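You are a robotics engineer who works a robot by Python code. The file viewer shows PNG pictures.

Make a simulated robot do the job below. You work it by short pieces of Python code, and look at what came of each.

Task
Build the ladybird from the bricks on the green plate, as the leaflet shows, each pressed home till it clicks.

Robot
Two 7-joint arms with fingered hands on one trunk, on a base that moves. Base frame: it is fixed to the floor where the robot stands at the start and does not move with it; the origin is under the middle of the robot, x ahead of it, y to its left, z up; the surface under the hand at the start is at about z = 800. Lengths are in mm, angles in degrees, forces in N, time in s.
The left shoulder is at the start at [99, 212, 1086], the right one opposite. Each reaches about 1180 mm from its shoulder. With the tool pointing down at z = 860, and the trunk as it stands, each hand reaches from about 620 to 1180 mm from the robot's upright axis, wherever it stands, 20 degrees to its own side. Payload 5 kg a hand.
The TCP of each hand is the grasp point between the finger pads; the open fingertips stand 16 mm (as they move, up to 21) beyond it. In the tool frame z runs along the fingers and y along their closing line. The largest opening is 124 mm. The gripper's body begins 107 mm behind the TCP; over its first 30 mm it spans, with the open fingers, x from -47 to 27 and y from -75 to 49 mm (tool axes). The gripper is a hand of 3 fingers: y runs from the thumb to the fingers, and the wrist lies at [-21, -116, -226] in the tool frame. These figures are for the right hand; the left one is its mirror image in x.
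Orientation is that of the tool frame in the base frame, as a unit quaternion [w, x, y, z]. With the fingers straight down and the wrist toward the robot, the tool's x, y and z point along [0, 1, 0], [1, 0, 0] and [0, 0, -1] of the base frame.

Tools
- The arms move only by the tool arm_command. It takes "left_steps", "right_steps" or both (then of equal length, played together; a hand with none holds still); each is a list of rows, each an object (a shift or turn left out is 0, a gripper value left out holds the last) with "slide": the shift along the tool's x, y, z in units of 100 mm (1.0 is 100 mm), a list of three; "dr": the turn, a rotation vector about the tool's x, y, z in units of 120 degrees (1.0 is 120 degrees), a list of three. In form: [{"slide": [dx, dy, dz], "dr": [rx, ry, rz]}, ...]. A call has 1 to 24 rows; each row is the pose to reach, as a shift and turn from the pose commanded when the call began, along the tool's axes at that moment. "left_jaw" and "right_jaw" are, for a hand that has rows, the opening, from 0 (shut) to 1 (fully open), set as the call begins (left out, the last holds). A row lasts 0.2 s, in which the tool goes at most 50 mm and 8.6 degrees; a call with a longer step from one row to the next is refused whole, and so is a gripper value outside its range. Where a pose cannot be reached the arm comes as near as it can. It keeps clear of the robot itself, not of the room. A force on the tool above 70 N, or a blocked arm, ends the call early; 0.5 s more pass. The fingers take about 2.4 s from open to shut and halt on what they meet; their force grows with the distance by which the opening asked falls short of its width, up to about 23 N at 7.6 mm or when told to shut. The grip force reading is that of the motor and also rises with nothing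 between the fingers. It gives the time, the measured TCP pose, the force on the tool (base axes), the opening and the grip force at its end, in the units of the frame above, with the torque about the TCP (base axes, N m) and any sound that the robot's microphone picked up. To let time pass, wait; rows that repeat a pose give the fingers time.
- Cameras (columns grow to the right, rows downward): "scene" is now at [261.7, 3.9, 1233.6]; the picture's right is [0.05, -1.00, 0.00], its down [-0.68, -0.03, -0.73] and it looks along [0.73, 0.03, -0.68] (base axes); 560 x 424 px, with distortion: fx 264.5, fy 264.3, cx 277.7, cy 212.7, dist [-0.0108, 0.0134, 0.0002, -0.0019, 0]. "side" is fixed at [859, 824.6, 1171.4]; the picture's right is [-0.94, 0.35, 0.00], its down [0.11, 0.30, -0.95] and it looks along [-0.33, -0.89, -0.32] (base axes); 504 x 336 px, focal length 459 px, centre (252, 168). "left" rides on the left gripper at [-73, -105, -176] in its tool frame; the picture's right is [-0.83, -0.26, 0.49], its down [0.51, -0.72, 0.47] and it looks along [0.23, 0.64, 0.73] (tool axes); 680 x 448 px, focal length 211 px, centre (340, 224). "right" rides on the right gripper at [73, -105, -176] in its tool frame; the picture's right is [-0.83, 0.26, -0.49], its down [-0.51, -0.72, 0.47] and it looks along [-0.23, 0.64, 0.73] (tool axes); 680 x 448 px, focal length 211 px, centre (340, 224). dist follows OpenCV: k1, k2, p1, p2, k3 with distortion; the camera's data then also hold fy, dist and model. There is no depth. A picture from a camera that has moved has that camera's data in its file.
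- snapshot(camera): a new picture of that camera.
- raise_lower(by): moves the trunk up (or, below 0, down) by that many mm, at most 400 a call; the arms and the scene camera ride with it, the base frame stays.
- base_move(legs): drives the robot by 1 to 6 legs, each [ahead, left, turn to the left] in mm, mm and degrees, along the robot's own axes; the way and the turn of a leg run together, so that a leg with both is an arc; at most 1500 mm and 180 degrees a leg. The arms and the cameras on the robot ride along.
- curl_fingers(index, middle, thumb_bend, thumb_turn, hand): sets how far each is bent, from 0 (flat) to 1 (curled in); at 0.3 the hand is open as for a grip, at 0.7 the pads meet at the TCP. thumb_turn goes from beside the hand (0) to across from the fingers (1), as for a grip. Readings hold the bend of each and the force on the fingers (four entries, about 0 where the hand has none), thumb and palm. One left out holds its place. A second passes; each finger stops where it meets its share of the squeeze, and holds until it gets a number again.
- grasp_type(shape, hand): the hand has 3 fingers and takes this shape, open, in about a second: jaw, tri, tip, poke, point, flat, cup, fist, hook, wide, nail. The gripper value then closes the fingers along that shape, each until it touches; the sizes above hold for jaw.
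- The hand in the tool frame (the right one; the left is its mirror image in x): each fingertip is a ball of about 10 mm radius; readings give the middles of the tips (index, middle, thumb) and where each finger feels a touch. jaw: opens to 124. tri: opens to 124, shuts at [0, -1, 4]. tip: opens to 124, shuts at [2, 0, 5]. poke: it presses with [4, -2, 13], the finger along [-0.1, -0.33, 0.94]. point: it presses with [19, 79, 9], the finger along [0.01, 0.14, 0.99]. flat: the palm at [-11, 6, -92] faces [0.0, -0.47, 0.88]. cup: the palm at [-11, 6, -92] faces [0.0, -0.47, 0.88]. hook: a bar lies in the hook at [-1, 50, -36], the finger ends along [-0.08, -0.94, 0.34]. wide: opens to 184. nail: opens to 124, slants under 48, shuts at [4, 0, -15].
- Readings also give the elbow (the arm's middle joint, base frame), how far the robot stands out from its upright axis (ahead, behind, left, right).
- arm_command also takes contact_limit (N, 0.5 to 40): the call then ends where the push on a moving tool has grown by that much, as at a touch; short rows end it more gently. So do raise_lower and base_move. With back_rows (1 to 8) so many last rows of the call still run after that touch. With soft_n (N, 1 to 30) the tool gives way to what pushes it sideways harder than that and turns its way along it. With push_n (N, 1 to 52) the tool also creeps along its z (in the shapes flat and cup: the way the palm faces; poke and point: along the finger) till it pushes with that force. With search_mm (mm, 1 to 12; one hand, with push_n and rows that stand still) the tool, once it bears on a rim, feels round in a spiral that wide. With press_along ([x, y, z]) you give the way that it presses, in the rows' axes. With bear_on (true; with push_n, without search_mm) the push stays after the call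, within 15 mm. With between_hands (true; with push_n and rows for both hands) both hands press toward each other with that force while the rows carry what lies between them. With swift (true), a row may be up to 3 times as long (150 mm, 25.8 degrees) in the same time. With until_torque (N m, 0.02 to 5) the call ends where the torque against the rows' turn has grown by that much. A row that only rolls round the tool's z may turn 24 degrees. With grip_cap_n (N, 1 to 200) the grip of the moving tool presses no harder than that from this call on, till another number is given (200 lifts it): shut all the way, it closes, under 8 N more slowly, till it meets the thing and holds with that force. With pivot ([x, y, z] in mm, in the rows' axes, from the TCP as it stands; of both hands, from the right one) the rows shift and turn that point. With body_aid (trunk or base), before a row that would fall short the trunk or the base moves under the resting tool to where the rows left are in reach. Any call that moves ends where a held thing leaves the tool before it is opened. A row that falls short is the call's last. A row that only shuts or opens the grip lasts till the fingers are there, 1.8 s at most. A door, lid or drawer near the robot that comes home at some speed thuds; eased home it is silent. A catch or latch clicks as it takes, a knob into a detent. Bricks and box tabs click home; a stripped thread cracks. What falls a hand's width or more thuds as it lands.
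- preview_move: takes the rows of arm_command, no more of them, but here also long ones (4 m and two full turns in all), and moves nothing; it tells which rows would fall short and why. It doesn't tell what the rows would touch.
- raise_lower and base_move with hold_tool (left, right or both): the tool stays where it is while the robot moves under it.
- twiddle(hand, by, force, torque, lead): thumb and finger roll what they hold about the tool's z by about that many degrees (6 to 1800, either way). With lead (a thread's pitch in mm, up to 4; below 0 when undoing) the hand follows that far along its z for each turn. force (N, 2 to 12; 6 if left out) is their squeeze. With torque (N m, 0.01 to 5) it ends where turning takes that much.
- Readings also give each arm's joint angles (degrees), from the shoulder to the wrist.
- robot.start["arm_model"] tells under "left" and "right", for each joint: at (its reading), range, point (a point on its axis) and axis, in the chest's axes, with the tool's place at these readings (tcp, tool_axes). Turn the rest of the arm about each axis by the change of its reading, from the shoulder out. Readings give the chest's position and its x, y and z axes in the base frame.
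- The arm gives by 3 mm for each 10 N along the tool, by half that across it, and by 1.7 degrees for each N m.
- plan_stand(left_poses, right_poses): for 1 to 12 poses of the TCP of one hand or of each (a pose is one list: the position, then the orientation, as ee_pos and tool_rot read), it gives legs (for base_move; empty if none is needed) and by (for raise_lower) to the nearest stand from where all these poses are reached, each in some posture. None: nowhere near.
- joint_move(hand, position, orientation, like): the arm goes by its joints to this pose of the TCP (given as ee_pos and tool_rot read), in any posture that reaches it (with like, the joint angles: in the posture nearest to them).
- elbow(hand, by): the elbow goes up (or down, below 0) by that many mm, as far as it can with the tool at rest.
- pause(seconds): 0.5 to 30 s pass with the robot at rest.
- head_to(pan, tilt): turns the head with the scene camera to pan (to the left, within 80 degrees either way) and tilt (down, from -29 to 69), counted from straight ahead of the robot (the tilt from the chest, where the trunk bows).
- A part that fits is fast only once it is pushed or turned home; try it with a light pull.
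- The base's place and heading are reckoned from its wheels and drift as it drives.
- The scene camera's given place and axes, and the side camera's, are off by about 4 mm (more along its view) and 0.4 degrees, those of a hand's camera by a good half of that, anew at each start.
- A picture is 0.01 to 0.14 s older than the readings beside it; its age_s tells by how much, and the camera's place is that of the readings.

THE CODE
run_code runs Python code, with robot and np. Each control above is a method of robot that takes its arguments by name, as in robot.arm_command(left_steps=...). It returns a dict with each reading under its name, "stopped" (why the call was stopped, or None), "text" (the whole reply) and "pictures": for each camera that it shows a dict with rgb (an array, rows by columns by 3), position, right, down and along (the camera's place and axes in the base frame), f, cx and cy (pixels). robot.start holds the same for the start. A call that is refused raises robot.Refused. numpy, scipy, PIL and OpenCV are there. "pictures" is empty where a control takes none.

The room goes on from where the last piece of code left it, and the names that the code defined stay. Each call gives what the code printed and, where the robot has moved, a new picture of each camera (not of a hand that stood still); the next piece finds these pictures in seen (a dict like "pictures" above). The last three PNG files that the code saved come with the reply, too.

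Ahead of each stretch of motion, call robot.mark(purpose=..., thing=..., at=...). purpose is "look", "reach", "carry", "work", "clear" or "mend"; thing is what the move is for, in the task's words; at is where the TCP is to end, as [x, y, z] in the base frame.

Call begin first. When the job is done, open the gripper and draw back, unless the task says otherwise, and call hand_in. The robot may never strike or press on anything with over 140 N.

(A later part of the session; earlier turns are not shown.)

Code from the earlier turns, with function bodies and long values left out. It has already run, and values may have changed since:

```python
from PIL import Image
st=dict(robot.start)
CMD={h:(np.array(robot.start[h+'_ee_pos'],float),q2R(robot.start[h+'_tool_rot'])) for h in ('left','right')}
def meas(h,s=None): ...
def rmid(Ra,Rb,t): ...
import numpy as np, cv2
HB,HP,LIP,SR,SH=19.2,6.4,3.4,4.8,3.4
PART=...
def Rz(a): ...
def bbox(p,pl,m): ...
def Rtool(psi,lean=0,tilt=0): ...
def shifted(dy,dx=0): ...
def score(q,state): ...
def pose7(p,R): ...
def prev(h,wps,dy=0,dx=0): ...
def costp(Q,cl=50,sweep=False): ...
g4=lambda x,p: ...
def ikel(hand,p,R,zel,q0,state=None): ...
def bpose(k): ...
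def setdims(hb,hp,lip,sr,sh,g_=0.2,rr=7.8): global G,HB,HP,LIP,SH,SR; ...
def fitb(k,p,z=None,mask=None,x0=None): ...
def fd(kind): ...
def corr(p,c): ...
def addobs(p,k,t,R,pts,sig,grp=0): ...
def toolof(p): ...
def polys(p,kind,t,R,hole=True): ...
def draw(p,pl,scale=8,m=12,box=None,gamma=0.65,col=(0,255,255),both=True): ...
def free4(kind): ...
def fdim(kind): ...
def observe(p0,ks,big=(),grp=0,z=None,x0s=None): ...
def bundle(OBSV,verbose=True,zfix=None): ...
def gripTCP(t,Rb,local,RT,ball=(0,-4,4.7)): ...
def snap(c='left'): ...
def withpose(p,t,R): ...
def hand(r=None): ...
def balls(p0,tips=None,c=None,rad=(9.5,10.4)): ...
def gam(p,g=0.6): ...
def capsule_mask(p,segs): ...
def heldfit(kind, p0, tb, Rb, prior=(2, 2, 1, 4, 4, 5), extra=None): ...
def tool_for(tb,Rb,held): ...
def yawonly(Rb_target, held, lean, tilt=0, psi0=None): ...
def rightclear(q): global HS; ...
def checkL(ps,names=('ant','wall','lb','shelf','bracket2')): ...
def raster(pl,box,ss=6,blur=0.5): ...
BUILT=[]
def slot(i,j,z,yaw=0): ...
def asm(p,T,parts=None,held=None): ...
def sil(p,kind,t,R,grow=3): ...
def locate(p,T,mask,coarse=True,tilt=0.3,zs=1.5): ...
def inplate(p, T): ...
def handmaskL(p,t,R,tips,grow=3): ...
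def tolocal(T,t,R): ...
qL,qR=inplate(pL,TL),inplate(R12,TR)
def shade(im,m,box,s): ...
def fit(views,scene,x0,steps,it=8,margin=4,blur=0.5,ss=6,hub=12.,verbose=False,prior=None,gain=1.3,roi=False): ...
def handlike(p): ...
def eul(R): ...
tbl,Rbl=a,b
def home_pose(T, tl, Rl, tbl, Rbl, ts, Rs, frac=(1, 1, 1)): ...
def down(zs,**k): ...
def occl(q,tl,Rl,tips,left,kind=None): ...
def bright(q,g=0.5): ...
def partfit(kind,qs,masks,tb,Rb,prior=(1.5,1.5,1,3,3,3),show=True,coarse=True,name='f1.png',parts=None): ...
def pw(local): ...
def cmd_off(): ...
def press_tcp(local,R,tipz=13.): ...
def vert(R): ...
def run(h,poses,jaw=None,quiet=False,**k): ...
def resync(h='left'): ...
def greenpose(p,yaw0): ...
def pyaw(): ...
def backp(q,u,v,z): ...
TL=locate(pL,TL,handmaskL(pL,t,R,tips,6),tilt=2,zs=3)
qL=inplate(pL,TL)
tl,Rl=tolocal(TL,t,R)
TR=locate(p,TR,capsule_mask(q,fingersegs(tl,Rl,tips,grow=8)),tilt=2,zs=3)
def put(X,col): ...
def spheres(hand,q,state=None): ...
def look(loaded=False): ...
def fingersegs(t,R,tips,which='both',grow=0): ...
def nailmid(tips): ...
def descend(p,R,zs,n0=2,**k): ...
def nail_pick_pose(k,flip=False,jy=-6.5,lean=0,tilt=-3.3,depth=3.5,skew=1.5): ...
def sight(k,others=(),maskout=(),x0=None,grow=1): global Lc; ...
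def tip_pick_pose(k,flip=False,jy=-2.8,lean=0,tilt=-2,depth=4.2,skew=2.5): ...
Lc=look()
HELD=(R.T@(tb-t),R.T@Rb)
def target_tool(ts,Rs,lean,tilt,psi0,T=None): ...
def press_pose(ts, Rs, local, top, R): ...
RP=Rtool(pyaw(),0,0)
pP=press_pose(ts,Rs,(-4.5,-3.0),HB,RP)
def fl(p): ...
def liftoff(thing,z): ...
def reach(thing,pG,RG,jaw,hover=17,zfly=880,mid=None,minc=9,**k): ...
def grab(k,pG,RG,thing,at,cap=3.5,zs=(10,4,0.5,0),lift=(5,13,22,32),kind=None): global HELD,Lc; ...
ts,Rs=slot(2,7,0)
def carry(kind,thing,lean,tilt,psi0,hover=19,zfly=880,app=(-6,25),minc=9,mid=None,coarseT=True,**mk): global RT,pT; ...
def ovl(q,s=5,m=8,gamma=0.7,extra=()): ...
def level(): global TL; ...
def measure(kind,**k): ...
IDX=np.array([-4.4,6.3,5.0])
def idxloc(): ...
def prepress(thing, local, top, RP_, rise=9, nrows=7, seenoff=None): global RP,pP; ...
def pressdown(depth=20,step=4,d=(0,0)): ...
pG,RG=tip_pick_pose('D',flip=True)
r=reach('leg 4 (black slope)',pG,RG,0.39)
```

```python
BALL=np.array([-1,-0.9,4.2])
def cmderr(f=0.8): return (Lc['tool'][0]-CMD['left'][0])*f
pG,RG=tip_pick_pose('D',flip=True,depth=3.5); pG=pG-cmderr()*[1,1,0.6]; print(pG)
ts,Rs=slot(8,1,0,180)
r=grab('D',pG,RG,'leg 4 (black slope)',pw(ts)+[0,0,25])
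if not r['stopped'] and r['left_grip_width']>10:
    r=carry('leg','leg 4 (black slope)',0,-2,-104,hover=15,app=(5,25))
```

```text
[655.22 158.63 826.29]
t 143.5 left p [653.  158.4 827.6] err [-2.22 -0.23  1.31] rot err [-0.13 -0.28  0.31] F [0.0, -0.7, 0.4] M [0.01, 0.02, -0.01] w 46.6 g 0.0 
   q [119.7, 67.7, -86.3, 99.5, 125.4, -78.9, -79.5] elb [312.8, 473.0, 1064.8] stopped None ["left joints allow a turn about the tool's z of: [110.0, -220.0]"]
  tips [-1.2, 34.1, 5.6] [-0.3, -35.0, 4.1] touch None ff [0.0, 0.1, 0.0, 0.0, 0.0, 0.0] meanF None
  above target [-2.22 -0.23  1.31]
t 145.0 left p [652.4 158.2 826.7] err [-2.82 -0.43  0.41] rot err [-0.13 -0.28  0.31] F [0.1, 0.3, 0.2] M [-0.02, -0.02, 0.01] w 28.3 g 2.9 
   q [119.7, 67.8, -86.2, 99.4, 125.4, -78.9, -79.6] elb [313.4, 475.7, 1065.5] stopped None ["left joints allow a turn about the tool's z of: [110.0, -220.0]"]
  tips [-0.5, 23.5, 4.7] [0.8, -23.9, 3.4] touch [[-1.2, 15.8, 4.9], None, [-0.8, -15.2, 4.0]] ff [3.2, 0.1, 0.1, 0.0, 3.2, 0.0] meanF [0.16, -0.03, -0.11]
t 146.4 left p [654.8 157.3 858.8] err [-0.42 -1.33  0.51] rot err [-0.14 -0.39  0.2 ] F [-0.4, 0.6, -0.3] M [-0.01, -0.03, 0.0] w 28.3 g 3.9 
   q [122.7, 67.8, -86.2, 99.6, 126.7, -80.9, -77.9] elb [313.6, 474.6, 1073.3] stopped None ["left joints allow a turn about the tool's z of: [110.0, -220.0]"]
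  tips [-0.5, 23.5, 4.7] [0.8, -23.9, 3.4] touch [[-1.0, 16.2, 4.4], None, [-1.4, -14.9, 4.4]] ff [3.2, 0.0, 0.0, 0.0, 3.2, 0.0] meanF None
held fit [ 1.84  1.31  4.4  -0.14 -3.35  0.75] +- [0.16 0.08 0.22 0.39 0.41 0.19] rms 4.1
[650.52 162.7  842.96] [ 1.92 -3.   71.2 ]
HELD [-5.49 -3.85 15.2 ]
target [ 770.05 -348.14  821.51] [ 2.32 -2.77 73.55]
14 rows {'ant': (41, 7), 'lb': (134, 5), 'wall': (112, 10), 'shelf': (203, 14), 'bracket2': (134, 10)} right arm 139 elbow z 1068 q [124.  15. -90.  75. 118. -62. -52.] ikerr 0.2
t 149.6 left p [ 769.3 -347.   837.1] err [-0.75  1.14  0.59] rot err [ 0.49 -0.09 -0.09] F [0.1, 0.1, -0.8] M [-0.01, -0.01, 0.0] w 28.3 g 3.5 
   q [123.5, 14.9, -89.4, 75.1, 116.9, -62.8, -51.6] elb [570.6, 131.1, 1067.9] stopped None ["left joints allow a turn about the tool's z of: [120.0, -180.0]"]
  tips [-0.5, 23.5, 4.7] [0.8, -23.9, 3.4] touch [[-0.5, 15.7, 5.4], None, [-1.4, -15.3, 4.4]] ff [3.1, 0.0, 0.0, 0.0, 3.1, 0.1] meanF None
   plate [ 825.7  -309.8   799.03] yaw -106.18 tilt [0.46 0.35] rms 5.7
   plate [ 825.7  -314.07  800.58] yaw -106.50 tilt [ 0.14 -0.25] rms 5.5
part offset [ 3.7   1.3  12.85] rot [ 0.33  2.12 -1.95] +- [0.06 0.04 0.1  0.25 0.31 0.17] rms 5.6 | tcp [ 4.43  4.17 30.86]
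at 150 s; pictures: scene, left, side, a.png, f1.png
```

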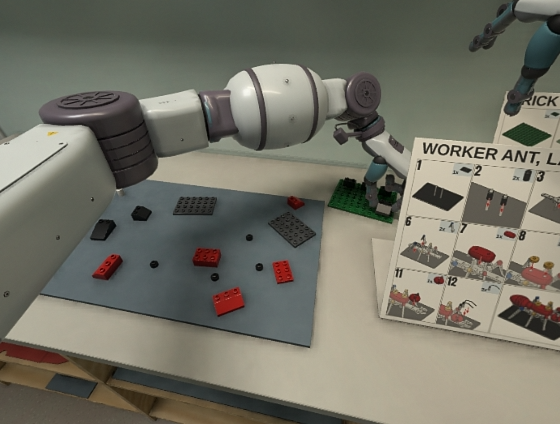

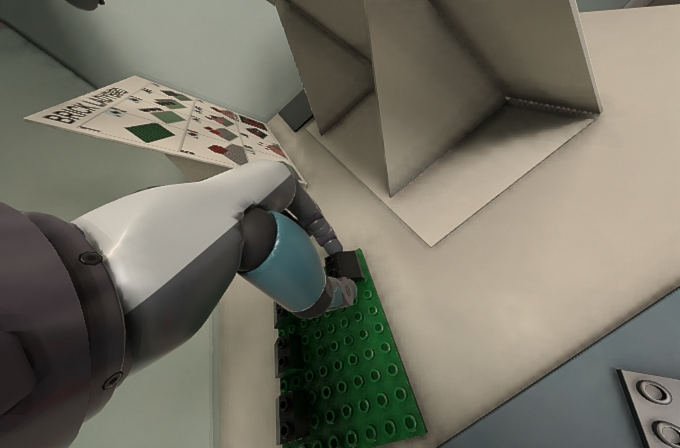

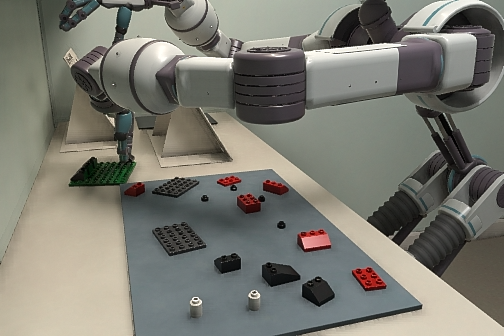

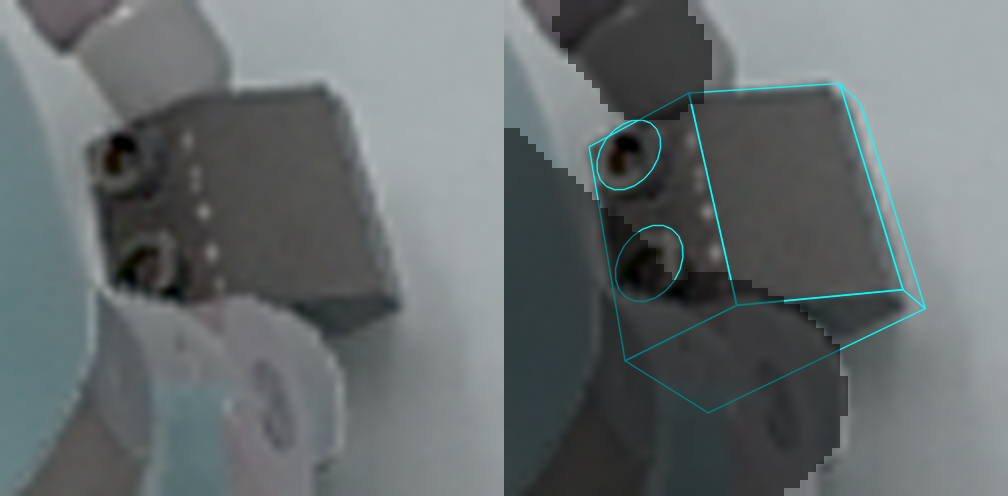

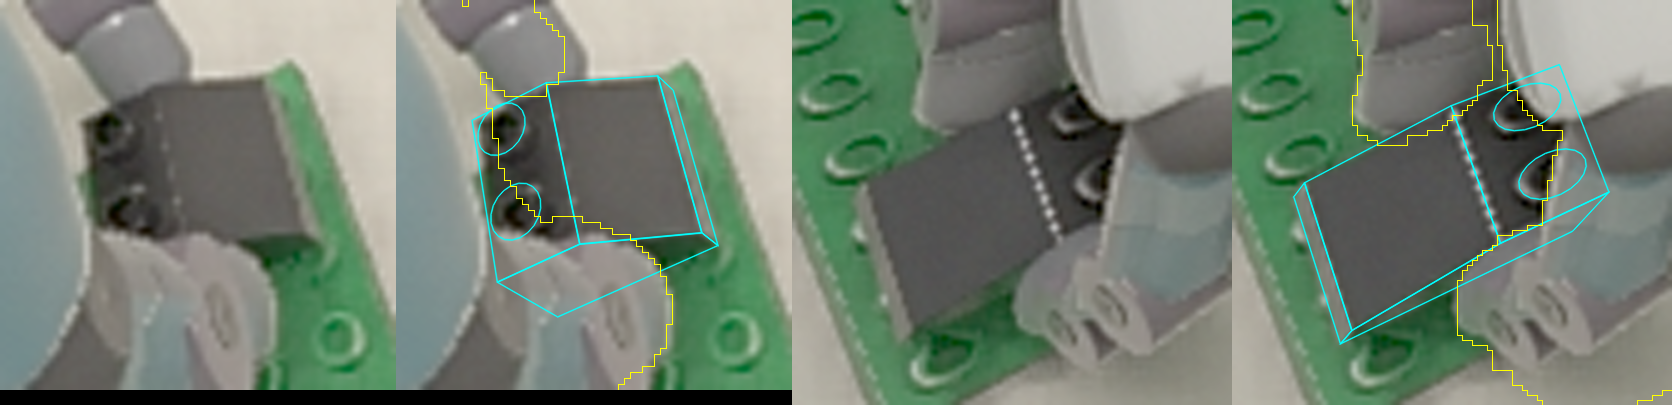

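```python
t,R=Lc['tool']; print(HELD[0])
HELD=(np.array([-3.2,0.2,19.6]),R.T@Rz(pyaw()+180-1.5))
measure('leg',coarse=True); print(HELD[0])
```

```text
[-2.95 -1.19 17.96]
   plate [ 825.75 -309.8   798.95] yaw -106.16 tilt [0.43 0.32] rms 5.6
   plate [ 825.23 -314.51  801.41] yaw -106.58 tilt [ 0.55 -0.04] rms 5.6
part offset [ 4.02  1.14 12.21] rot [-0.92  2.03 -2.33] +- [0.07 0.05 0.12 0.29 0.36 0.18] rms 6.1 | tcp [ 4.4   4.12 30.98]
[-3.06 -0.86 18.73]
at 150 s; pictures: f1.png
```

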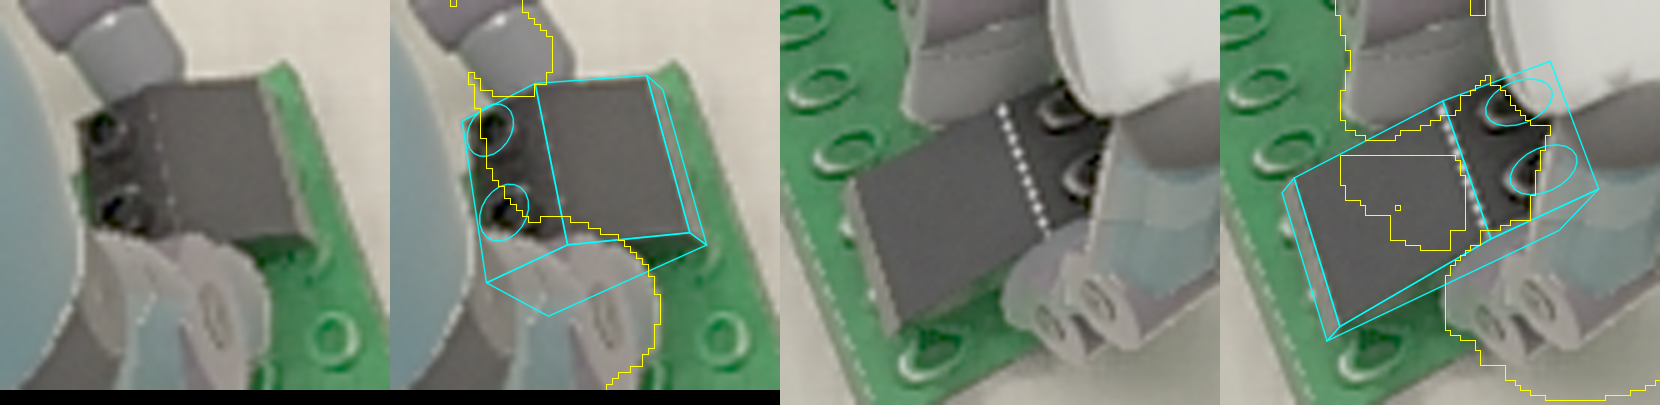

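```python
pHm,RHm=home_pose(TL,tl,Rl,tbl-[0.3,0.1,0],Rbl,ts,Rs,frac=(0.3,0.6,1))
r=down([9,6.5,5.2])
measure('leg')
```

```text
t 150.5 left p [ 770.6 -343.7  830.3] err [0.45 0.05 0.78] rot err [-0.22 -0.11 -0.22] F [0.5, -0.9, 0.1] M [0.0, 0.0, -0.01] w 28.3 g 3.8 
   q [122.8, 16.4, -89.8, 76.5, 117.0, -59.7, -50.7] elb [567.2, 144.5, 1062.9] stopped None ["left joints allow a turn about the tool's z of: [120.0, -180.0]"]
  tips [-0.5, 23.5, 4.7] [0.8, -23.9, 3.4] touch [[-0.4, 16.5, 5.3], None, [-1.1, -15.2, 3.4]] ff [3.0, 0.0, 0.0, 0.0, 3.1, 0.1] meanF None
  above home [0.45 0.05 5.98]
   plate [ 826.   -309.11  799.46] yaw -106.20 tilt [0.36 0.39] rms 5.7
   plate [ 825.29 -314.56  801.28] yaw -106.56 tilt [ 0.47 -0.25] rms 6.4
part offset [1.53 1.2  5.34] rot [-0.28 -0.87 -0.22] +- [0.07 0.05 0.11 0.32 0.44 0.2 ] rms 5.9 | tcp [ 1.05  4.08 23.53]
at 150 s; pictures: scene, left, side, f1.png
```

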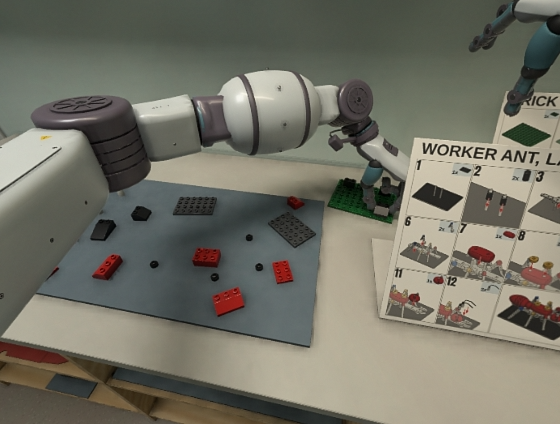

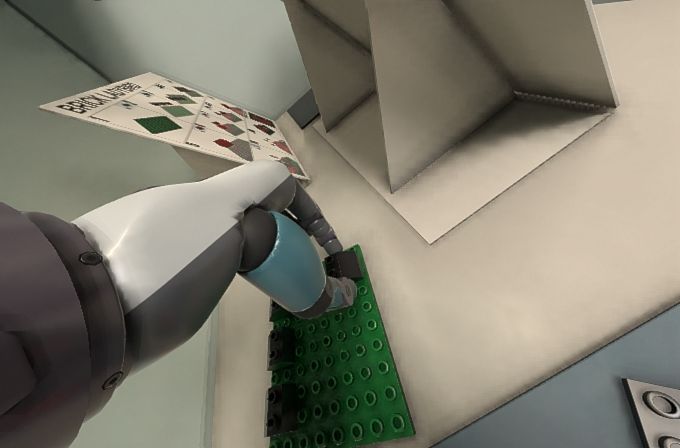

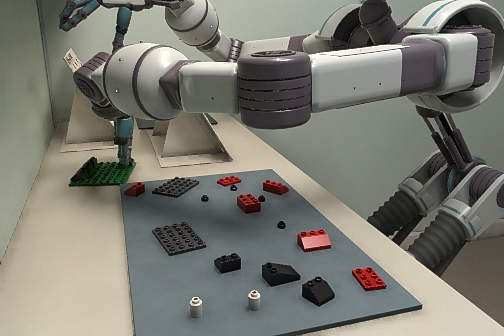

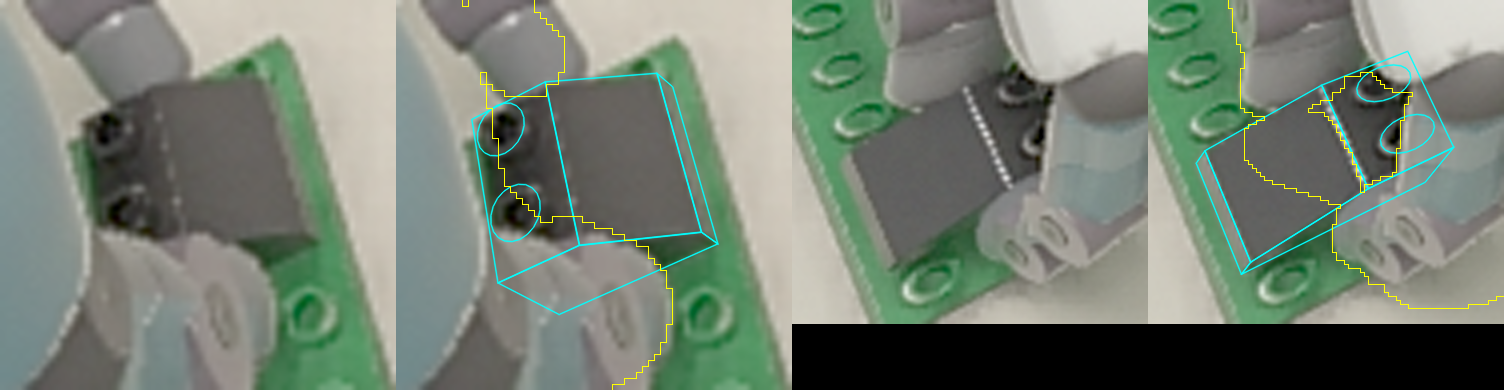

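```python
def nudge(d,**k):
    p0,R0=CMD['left']; r=run('left',[(p0+Rz(pyaw())@np.array(d,float),R0)],**k); return r
r=nudge([-1.2,-1.1,-0.9])
r=run('left',[CMD['left']],jaw=0.31); hand(r)
measure('leg',guess=(ts+[0,0,4.2],Rs),holding=False,prior=(2.5,2.5,0.5,1.5,1.5,5))
```

```text
t 150.8 left p [ 768.4 -343.2  828.4] err [-1.03 -0.91 -0.22] rot err [-0.22 -0.11 -0.22] F [1.0, -0.4, 0.5] M [0.03, -0.01, 0.0] w 28.4 g 3.6 
   q [122.8, 16.5, -89.9, 76.8, 116.9, -59.6, -50.5] elb [567.9, 146.1, 1061.6] stopped None ["left joints allow a turn about the tool's z of: [120.0, -180.0]"]
t 152.5 left p [ 768.6 -343.1  828. ] err [-0.83 -0.81 -0.62] rot err [-0.22 -0.11 -0.22] F [0.4, -0.5, -0.1] M [-0.02, -0.02, -0.01] w 36.0 g 0.0 
   q [122.8, 16.5, -89.9, 76.8, 116.9, -59.6, -50.6] elb [567.9, 146.1, 1061.6] stopped None ["left joints allow a turn about the tool's z of: [120.0, -180.0]"]
  tips [-0.7, 29.5, 4.7] [1.4, -28.9, 3.0] touch None ff [0.1, 0.0, 0.1, 0.0, 0.0, 0.0] meanF [-0.15, -0.03, 0.39]
   plate [ 825.76 -309.1   798.96] yaw -106.17 tilt [0.39 0.34] rms 5.9
   plate [ 825.39 -314.41  801.18] yaw -106.45 tilt [ 0.34 -0.39] rms 6.0
part offset [ 1.   -0.46  4.79] rot [-3.77 -1.15 -0.43] +- [0.07 0.05 0.11 0.34 0.39 0.19] rms 6.3 | tcp [ 0.47  2.68 22.54]
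at 153 s; pictures: scene, left, side, f1.png
```

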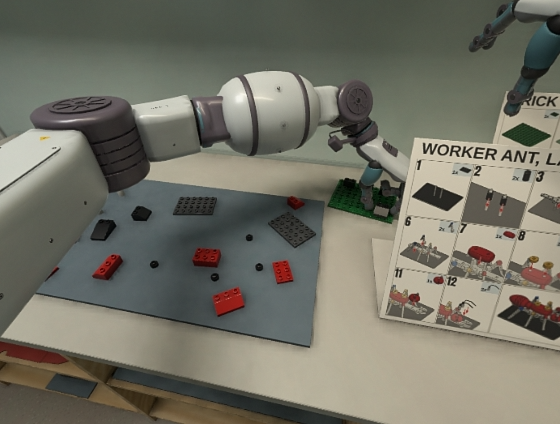

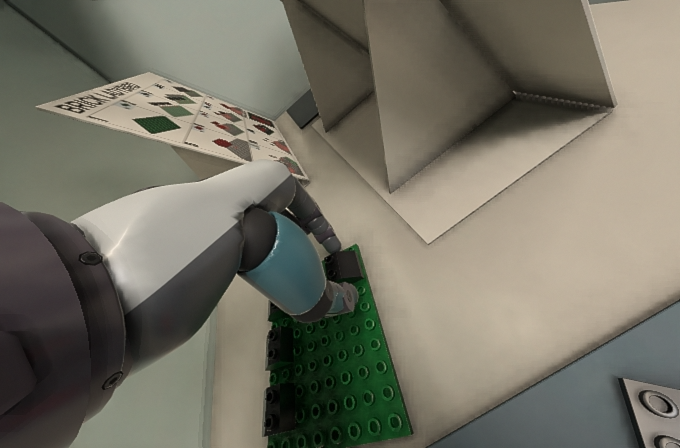

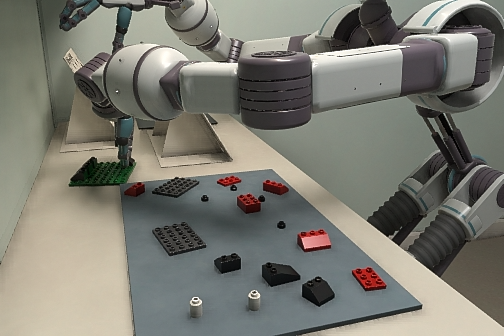

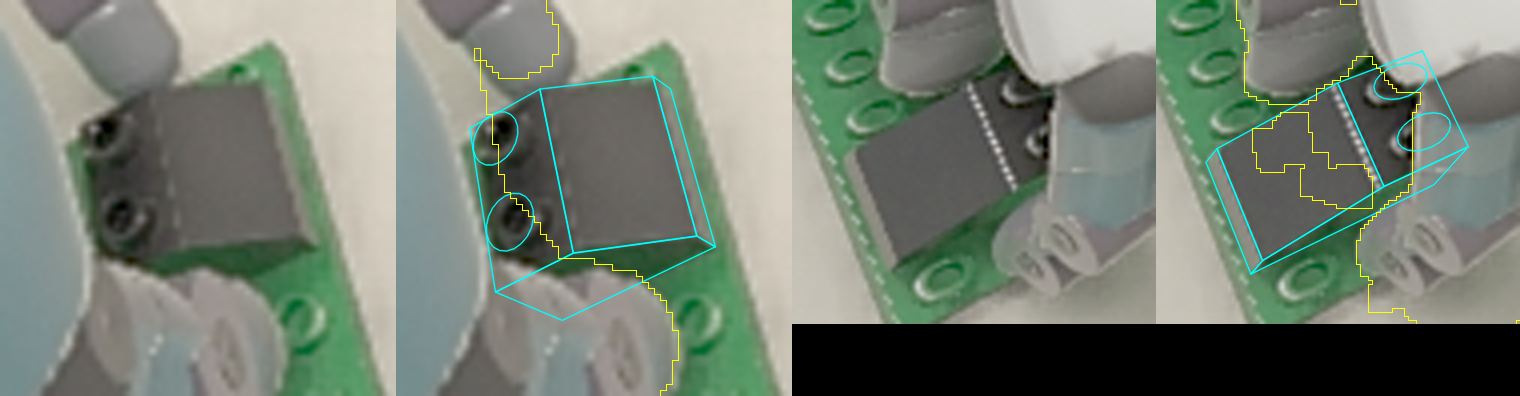

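```python
r=prepress('leg 4 (black slope)',(2.8,-5.0),HB,Rtool(pyaw(),0,0))
measure('leg',guess=(ts+[0,0,4.2],Rs),holding=False,prior=(2.5,2.5,0.5,1.5,1.5,5))
print(Rs.T@(tl+Rl@np.array(st['left_fingertips'][0])-ts))
```

```text
touch pose [ 778.35 -335.15  846.3 ] err [-0.5  -0.57  0.  ]
2 rows {'ant': (59, 9), 'lb': (145, 5), 'wall': (105, 10), 'shelf': (214, 14), 'bracket2': (162, 14)} right arm 138 elbow z 1074 q [124.  14. -90.  73. 118. -65. -54.] ikerr 0.1
t 155.4 left p [ 776.8 -334.7  850.3] err [-1.55  0.45  1.  ] rot err [-0.02 -0.11  0.3 ] F [0.4, -0.5, -0.4] M [0.01, 0.01, 0.01] w 0.0 g 7.3 
   q [125.4, 14.9, -90.2, 73.8, 118.2, -65.0, -53.3] elb [574.4, 134.4, 1082.4] stopped None ["left joints allow a turn about the tool's z of: [120.0, -180.0]"]
  tips [-4.1, 6.9, 5.2] [0.1, -11.0, 3.7] touch None ff [0.0, 0.0, 0.1, 0.0, 0.0, 0.0] meanF None
index at [ 2.51 -3.83 39.17]
   plate [ 826.18 -309.27  799.45] yaw -106.26 tilt [0.4  0.33] rms 5.7
   plate [ 825.64 -314.13  800.61] yaw -106.53 tilt [ 0.39 -0.23] rms 6.1
part offset [ 1.14 -0.08  3.47] rot [-3.89  0.27 -0.51] +- [0.06 0.05 0.12 0.33 0.39 0.19] rms 5.8 | tcp [-9.44  8.09 43.45]
[ 2.55 -4.08 38.16]
at 155 s; pictures: scene, left, side, f1.png
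```

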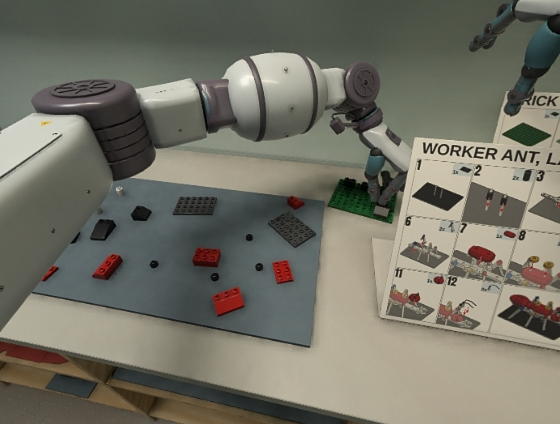

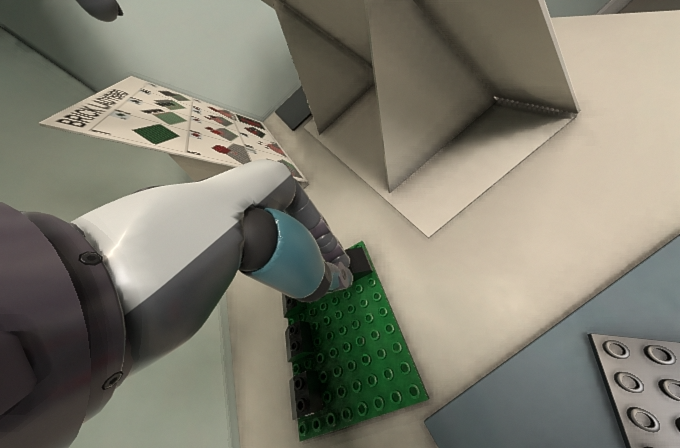

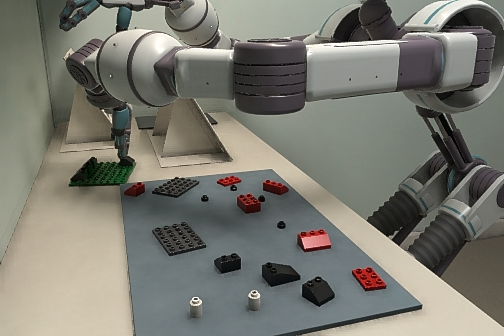

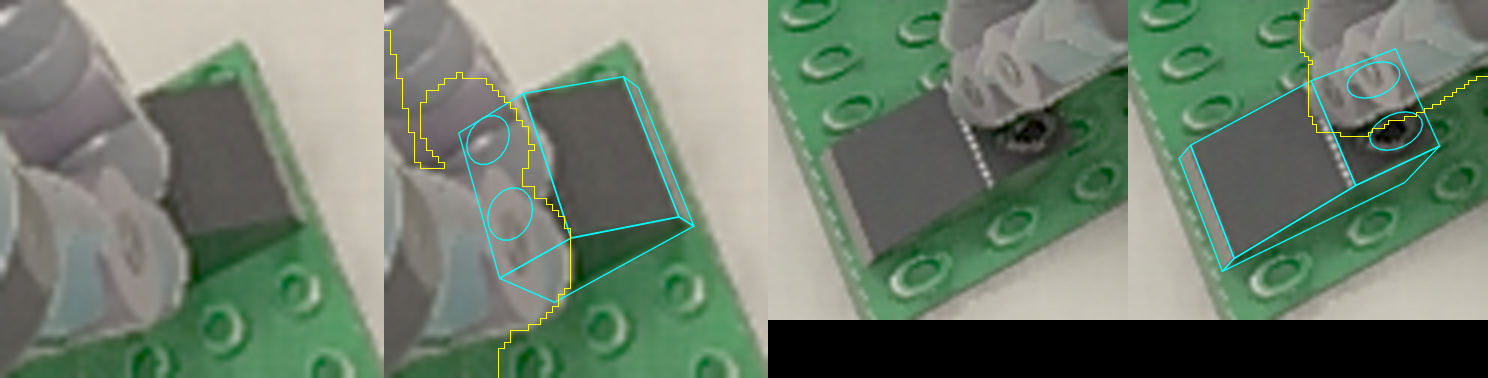

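```python
r=pressdown(20,d=(0.4,-0.8))
measure('leg',guess=(ts+[0,0,0.5],Rs),holding=False,loaded=True,prior=(1,1,1.5,2,2,2))
```

```text
t 157.1 left p [ 776.3 -337.7  845. ] err [-2.45 -1.75 18.7 ] rot err [-0.63 -0.37  0.43] F [1.6, -2.6, 30.9] M [-0.08, 0.17, -0.01] w 0.0 g 7.9 
   q [124.3, 14.7, -89.6, 73.3, 117.6, -64.7, -53.8] elb [571.5, 129.9, 1075.0] stopped None ["left joints allow a turn about the tool's z of: [120.0, -180.0]"]
  tips [-3.8, 3.0, 4.6] [0.7, -11.6, 3.5] touch [[-4.2, 2.0, 9.9], None, None] ff [41.4, 0.0, 0.0, 0.0, 0.0, 0.0] meanF None
index at [ 3.36 -4.14 33.98]
   plate [ 824.97 -309.52  798.94] yaw -106.19 tilt [0.26 0.32] rms 6.0
   plate [ 827.29 -313.47  800.01] yaw -106.49 tilt [ 0.52 -0.16] rms 6.1
part offset [ 1.4  -0.19  3.76] rot [-3.86 -0.65 -0.43] +- [0.07 0.05 0.14 0.37 0.46 0.21] rms 6.0 | tcp [-7.08  9.25 39.12]
at 157 s; pictures: scene, left, side, f1.png
```

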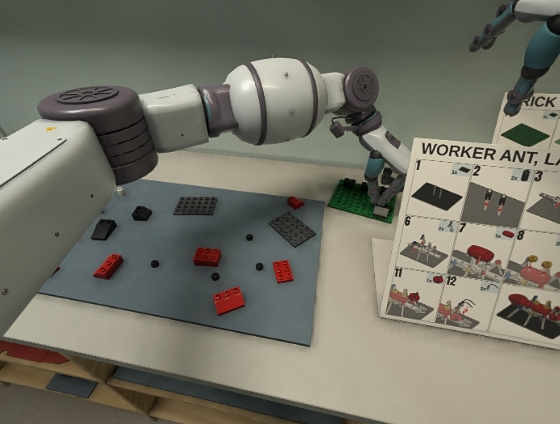

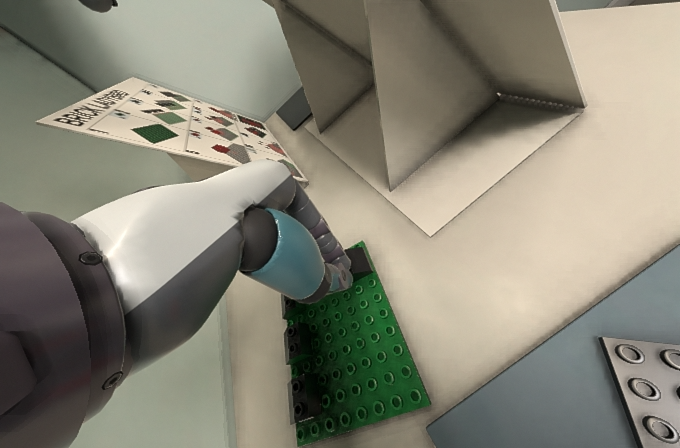

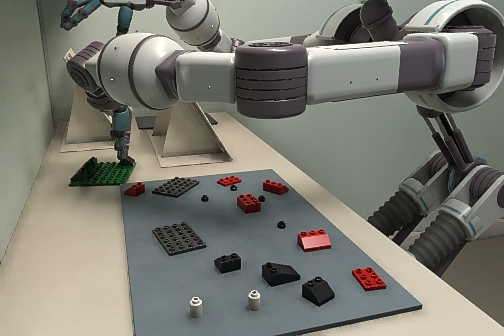

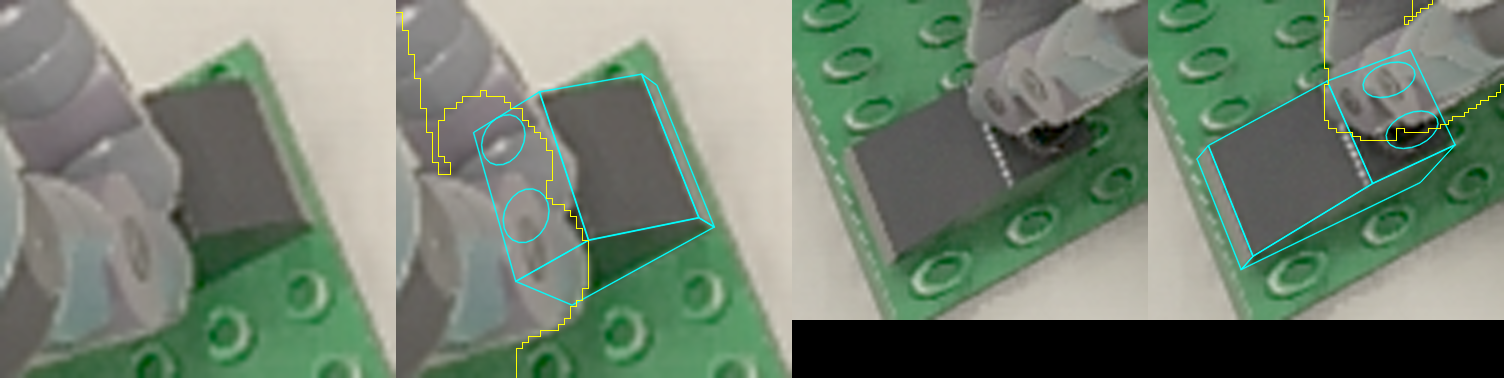

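```python
print({k:(v if not isinstance(v,(list,np.ndarray)) else np.array(v,dtype=object).shape) for k,v in PART['leg'].items()})
print(PART['leg'])
import dis
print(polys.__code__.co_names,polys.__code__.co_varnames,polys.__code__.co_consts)
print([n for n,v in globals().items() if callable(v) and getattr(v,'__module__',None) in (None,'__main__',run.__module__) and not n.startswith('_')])
pl=polys(qR,'leg',ts+[0,0,4.2],Rs); box=bbox(qR,pl,14); Image.fromarray(draw(qR,pl,11,box=box,gamma=0.6)).save('a.png')
pl=polys(qL,'leg',ts+[0,0,4.2],Rs); box=bbox(qL,pl,14); Image.fromarray(draw(qL,pl,11,box=box,gamma=0.6)).save('b.png')
```

```text
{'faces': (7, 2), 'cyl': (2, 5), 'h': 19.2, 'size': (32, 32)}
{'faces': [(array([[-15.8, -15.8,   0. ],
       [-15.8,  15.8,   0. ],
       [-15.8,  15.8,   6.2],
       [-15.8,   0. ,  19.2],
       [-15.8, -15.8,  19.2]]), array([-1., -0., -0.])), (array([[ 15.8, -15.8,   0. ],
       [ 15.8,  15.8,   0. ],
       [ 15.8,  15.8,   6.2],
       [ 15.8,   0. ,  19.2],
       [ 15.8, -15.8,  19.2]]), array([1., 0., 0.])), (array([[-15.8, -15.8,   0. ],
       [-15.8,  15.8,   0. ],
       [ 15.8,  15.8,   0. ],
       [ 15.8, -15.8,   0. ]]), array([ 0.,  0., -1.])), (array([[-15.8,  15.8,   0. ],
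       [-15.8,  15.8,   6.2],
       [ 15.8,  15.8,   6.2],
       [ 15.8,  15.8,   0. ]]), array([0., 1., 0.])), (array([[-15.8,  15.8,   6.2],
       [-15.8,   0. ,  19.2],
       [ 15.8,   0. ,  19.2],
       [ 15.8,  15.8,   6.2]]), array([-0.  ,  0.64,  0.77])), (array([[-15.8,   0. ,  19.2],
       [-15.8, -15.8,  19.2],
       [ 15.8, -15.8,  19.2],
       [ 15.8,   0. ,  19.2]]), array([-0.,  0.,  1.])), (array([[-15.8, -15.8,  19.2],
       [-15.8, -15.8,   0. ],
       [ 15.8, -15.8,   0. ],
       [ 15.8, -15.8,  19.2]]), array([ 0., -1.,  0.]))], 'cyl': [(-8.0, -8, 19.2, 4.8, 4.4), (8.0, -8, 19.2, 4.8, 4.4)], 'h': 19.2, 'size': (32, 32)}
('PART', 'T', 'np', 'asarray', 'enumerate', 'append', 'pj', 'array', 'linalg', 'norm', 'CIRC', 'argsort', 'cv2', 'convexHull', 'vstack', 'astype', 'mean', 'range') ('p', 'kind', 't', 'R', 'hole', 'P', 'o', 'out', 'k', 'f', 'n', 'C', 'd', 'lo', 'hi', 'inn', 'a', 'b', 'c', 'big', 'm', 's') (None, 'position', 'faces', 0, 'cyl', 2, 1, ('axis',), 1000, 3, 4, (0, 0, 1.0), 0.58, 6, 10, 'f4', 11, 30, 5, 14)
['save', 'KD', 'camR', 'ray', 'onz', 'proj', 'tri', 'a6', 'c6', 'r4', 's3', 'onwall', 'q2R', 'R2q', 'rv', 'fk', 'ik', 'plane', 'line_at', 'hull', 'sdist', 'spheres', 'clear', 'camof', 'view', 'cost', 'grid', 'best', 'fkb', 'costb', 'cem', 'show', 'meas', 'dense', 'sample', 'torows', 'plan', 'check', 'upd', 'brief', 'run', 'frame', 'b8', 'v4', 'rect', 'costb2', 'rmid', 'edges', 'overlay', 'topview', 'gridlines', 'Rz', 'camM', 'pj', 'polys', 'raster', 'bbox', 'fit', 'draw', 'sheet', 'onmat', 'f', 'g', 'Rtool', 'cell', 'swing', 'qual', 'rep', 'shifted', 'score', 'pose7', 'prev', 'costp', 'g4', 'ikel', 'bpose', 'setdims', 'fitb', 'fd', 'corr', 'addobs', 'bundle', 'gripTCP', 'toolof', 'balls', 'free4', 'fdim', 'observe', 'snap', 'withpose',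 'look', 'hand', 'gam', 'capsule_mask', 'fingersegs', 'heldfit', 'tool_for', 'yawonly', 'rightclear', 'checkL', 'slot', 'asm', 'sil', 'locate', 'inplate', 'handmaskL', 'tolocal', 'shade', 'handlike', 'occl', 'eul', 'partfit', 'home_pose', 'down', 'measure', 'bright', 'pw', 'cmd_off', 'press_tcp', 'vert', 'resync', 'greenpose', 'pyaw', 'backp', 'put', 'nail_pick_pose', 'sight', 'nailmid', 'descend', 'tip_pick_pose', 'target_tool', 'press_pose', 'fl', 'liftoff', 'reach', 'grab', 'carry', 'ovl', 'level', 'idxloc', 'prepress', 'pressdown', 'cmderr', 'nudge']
at 157 s; pictures: b.png
```

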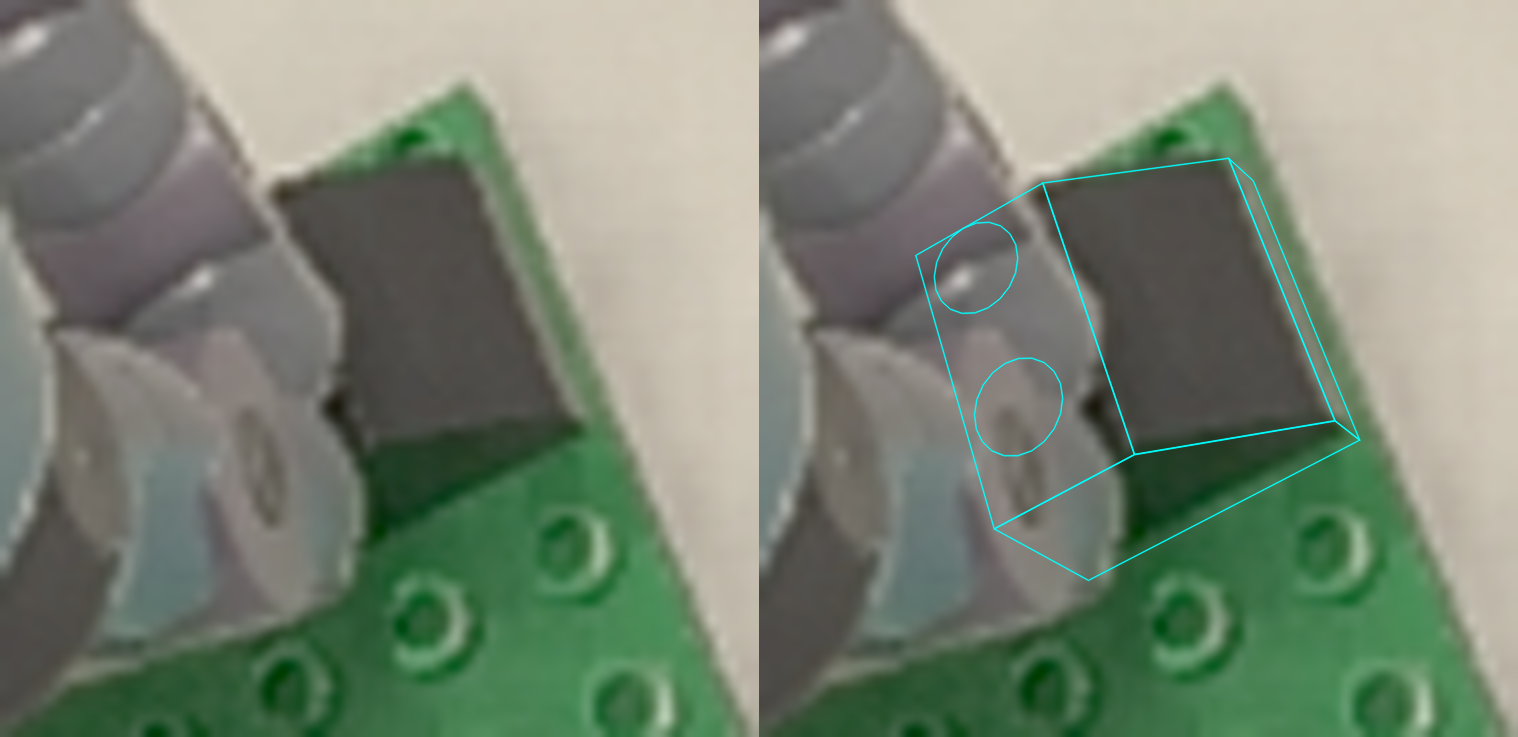

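```python
def avgsnap(c,n=4):
    ps=[snap(c) for _ in range(n)]; p=dict(ps[0]); p['rgb']=np.mean([q['rgb'].astype('f4') for q in ps],0).round().astype('u1'); return p
Ra=avgsnap('right'); qRa=inplate(Ra,TR)
pl=polys(qRa,'leg',ts+[0,0,4.2],Rs); box=bbox(qRa,pl,16); print(box); Image.fromarray(draw(qRa,pl+[(k,u) for k,u in polys(qRa,'green',np.zeros(3),np.eye(3))],8,box=box,gamma=0.6)).save('c.png')
```

```text
(12, 333, 109, 421)
at 157 s; pictures: c.png
```

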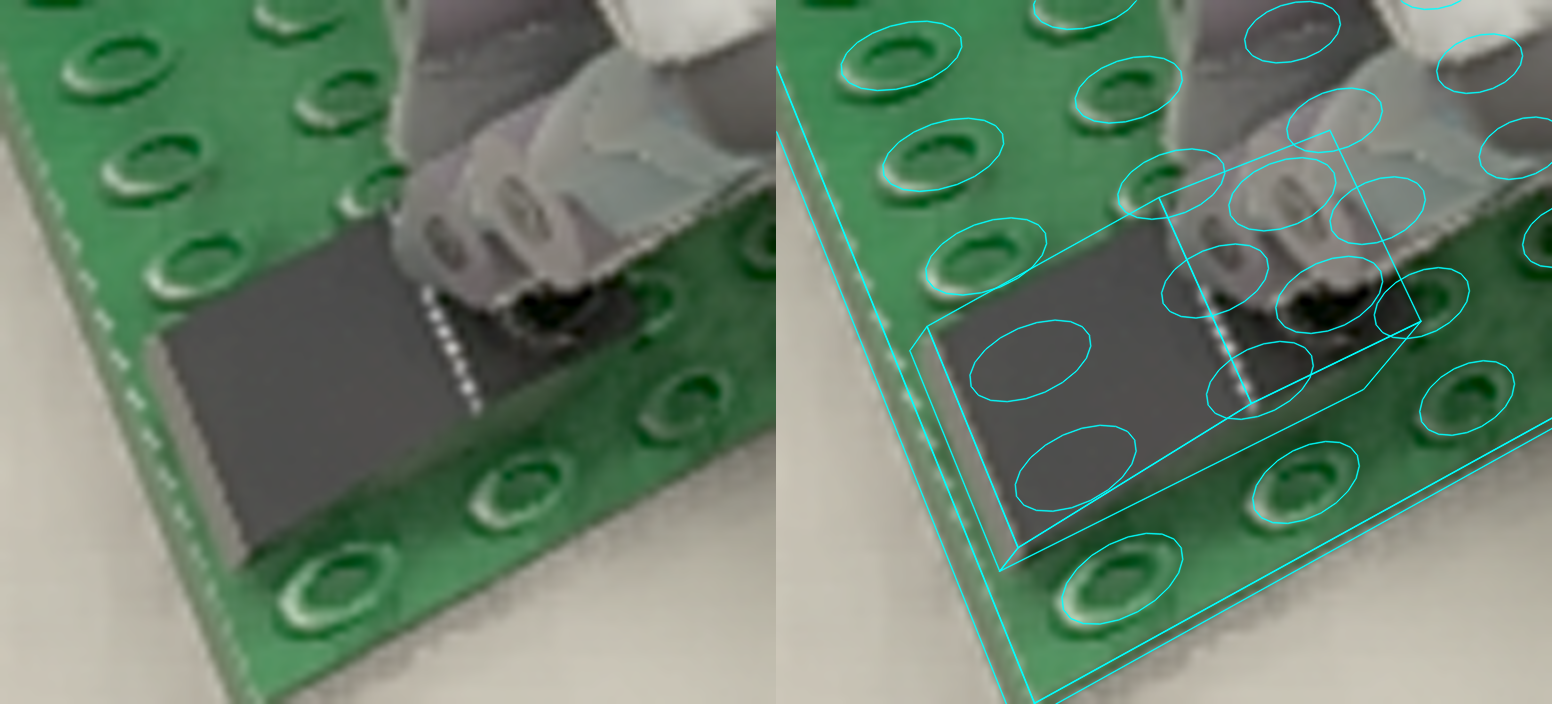

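```python
robot.mark(purpose='work',thing='leg 4 (black slope)',at=fl(pP-[0,0,4]))
p0,R0=CMD['left']; Rw=Rz(pyaw()); d=Rw@np.array([-1.,0,0])
r=run('left',[(np.r_[p0[:2],pP[2]+z]+d*s,R0) for z,s in ((-10,0),(-2,0),(-2,0.8),(-2,1.6))]); hand(r)
measure('leg',guess=(ts+[1,0,3.8],Rs),holding=False,loaded=True,prior=(1.5,1.5,0.5,1.5,1.5,2))
```

```text
t 158.4 left p [ 778.5 -334.3  846.2] err [-0.7   0.11  1.9 ] rot err [-0.24 -0.08  0.3 ] F [0.8, -0.3, 3.6] M [-0.01, 0.03, -0.02] w 0.0 g 8.8 
   q [125.0, 14.9, -90.1, 73.5, 118.1, -65.0, -53.7] elb [570.5, 129.8, 1077.4] stopped None ["left joints allow a turn about the tool's z of: [120.0, -180.0]"]
  tips [-3.8, 3.0, 4.6] [1.1, -13.4, 3.7] touch None ff [0.0, 0.1, 0.0, 0.0, 0.0, 0.0] meanF None
   plate [ 825.62 -309.73  799.23] yaw -106.25 tilt [0.51 0.48] rms 6.1
   plate [ 826.22 -312.77  799.8 ] yaw -106.49 tilt [ 0.59 -0.24] rms 6.0
part offset [ 0.75 -0.61  4.18] rot [-3.61 -5.98 -1.05] +- [0.08 0.05 0.13 0.34 0.43 0.21] rms 5.9 | tcp [-10.68   9.37  39.79]
at 161 s; pictures: scene, left, side, f1.png
```

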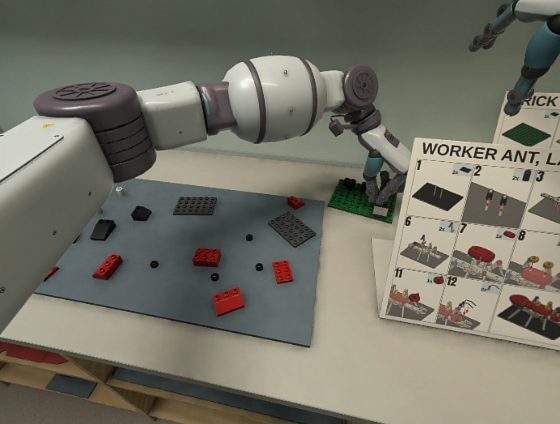

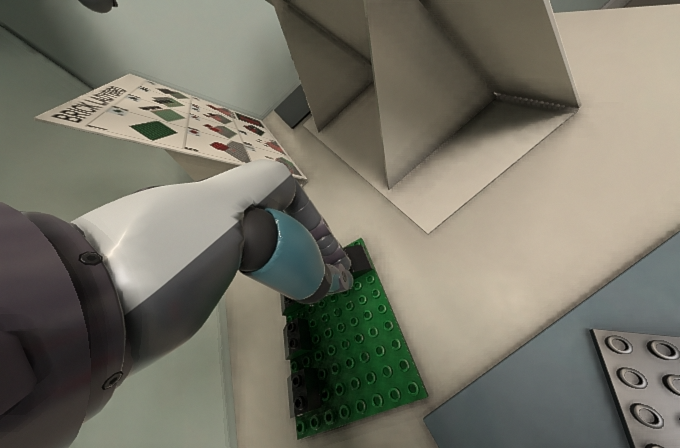

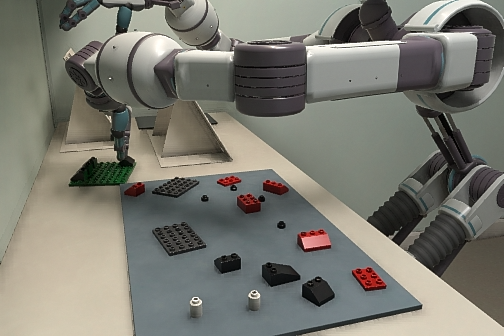

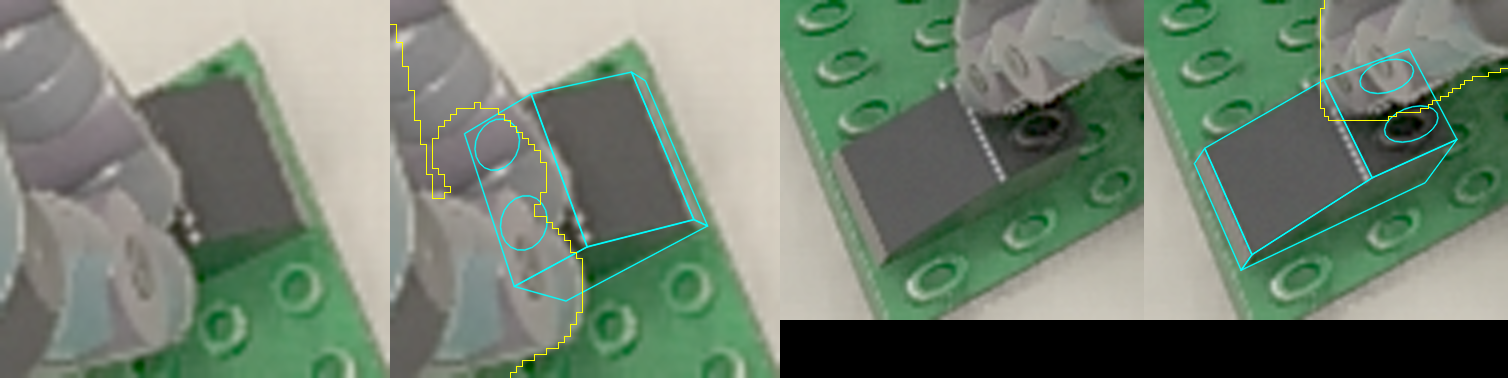

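```python
p0,R0=CMD['left']
r=run('left',[(np.r_[p0[:2],pP[2]+3],R0),(np.r_[p0[:2],pP[2]+6]-d*4,R0)]); hand(r)
measure('leg',guess=(ts+[1,0,3.8],Rs),holding=False,prior=(1.5,1.5,1,1.5,1.5,2))
print(Rs.T@(tl+Rl@np.array(st['left_fingertips'][0])-ts))
```

```text
t 163.3 left p [ 776.  -338.   853.1] err [-2.08  0.25  0.8 ] rot err [ 0.1  -0.13  0.43] F [-1.3, -0.2, -0.2] M [0.0, 0.04, 0.02] w 0.0 g 8.4 
   q [125.3, 14.5, -89.8, 73.5, 117.9, -65.3, -53.1] elb [570.6, 128.5, 1079.0] stopped None ["left joints allow a turn about the tool's z of: [110.0, -180.0]"]
  tips [-3.8, 3.0, 4.6] [1.1, -13.4, 3.7] touch None ff [0.1, 0.0, 0.0, 0.1, 0.0, 0.0] meanF None
   plate [ 825.05 -308.87  799.83] yaw -106.25 tilt [0.4  0.41] rms 6.2
   plate [ 826.13 -312.78  799.93] yaw -106.52 tilt [ 0.58 -0.12] rms 6.2
part offset [ 0.48 -0.53  3.03] rot [-4.92 -5.47 -0.92] +- [0.06 0.05 0.14 0.34 0.4  0.19] rms 6.1 | tcp [-6.08  9.3  45.74]
[ 3.1  -5.55 41.08]
at 165 s; pictures: scene, left, side, f1.png
```

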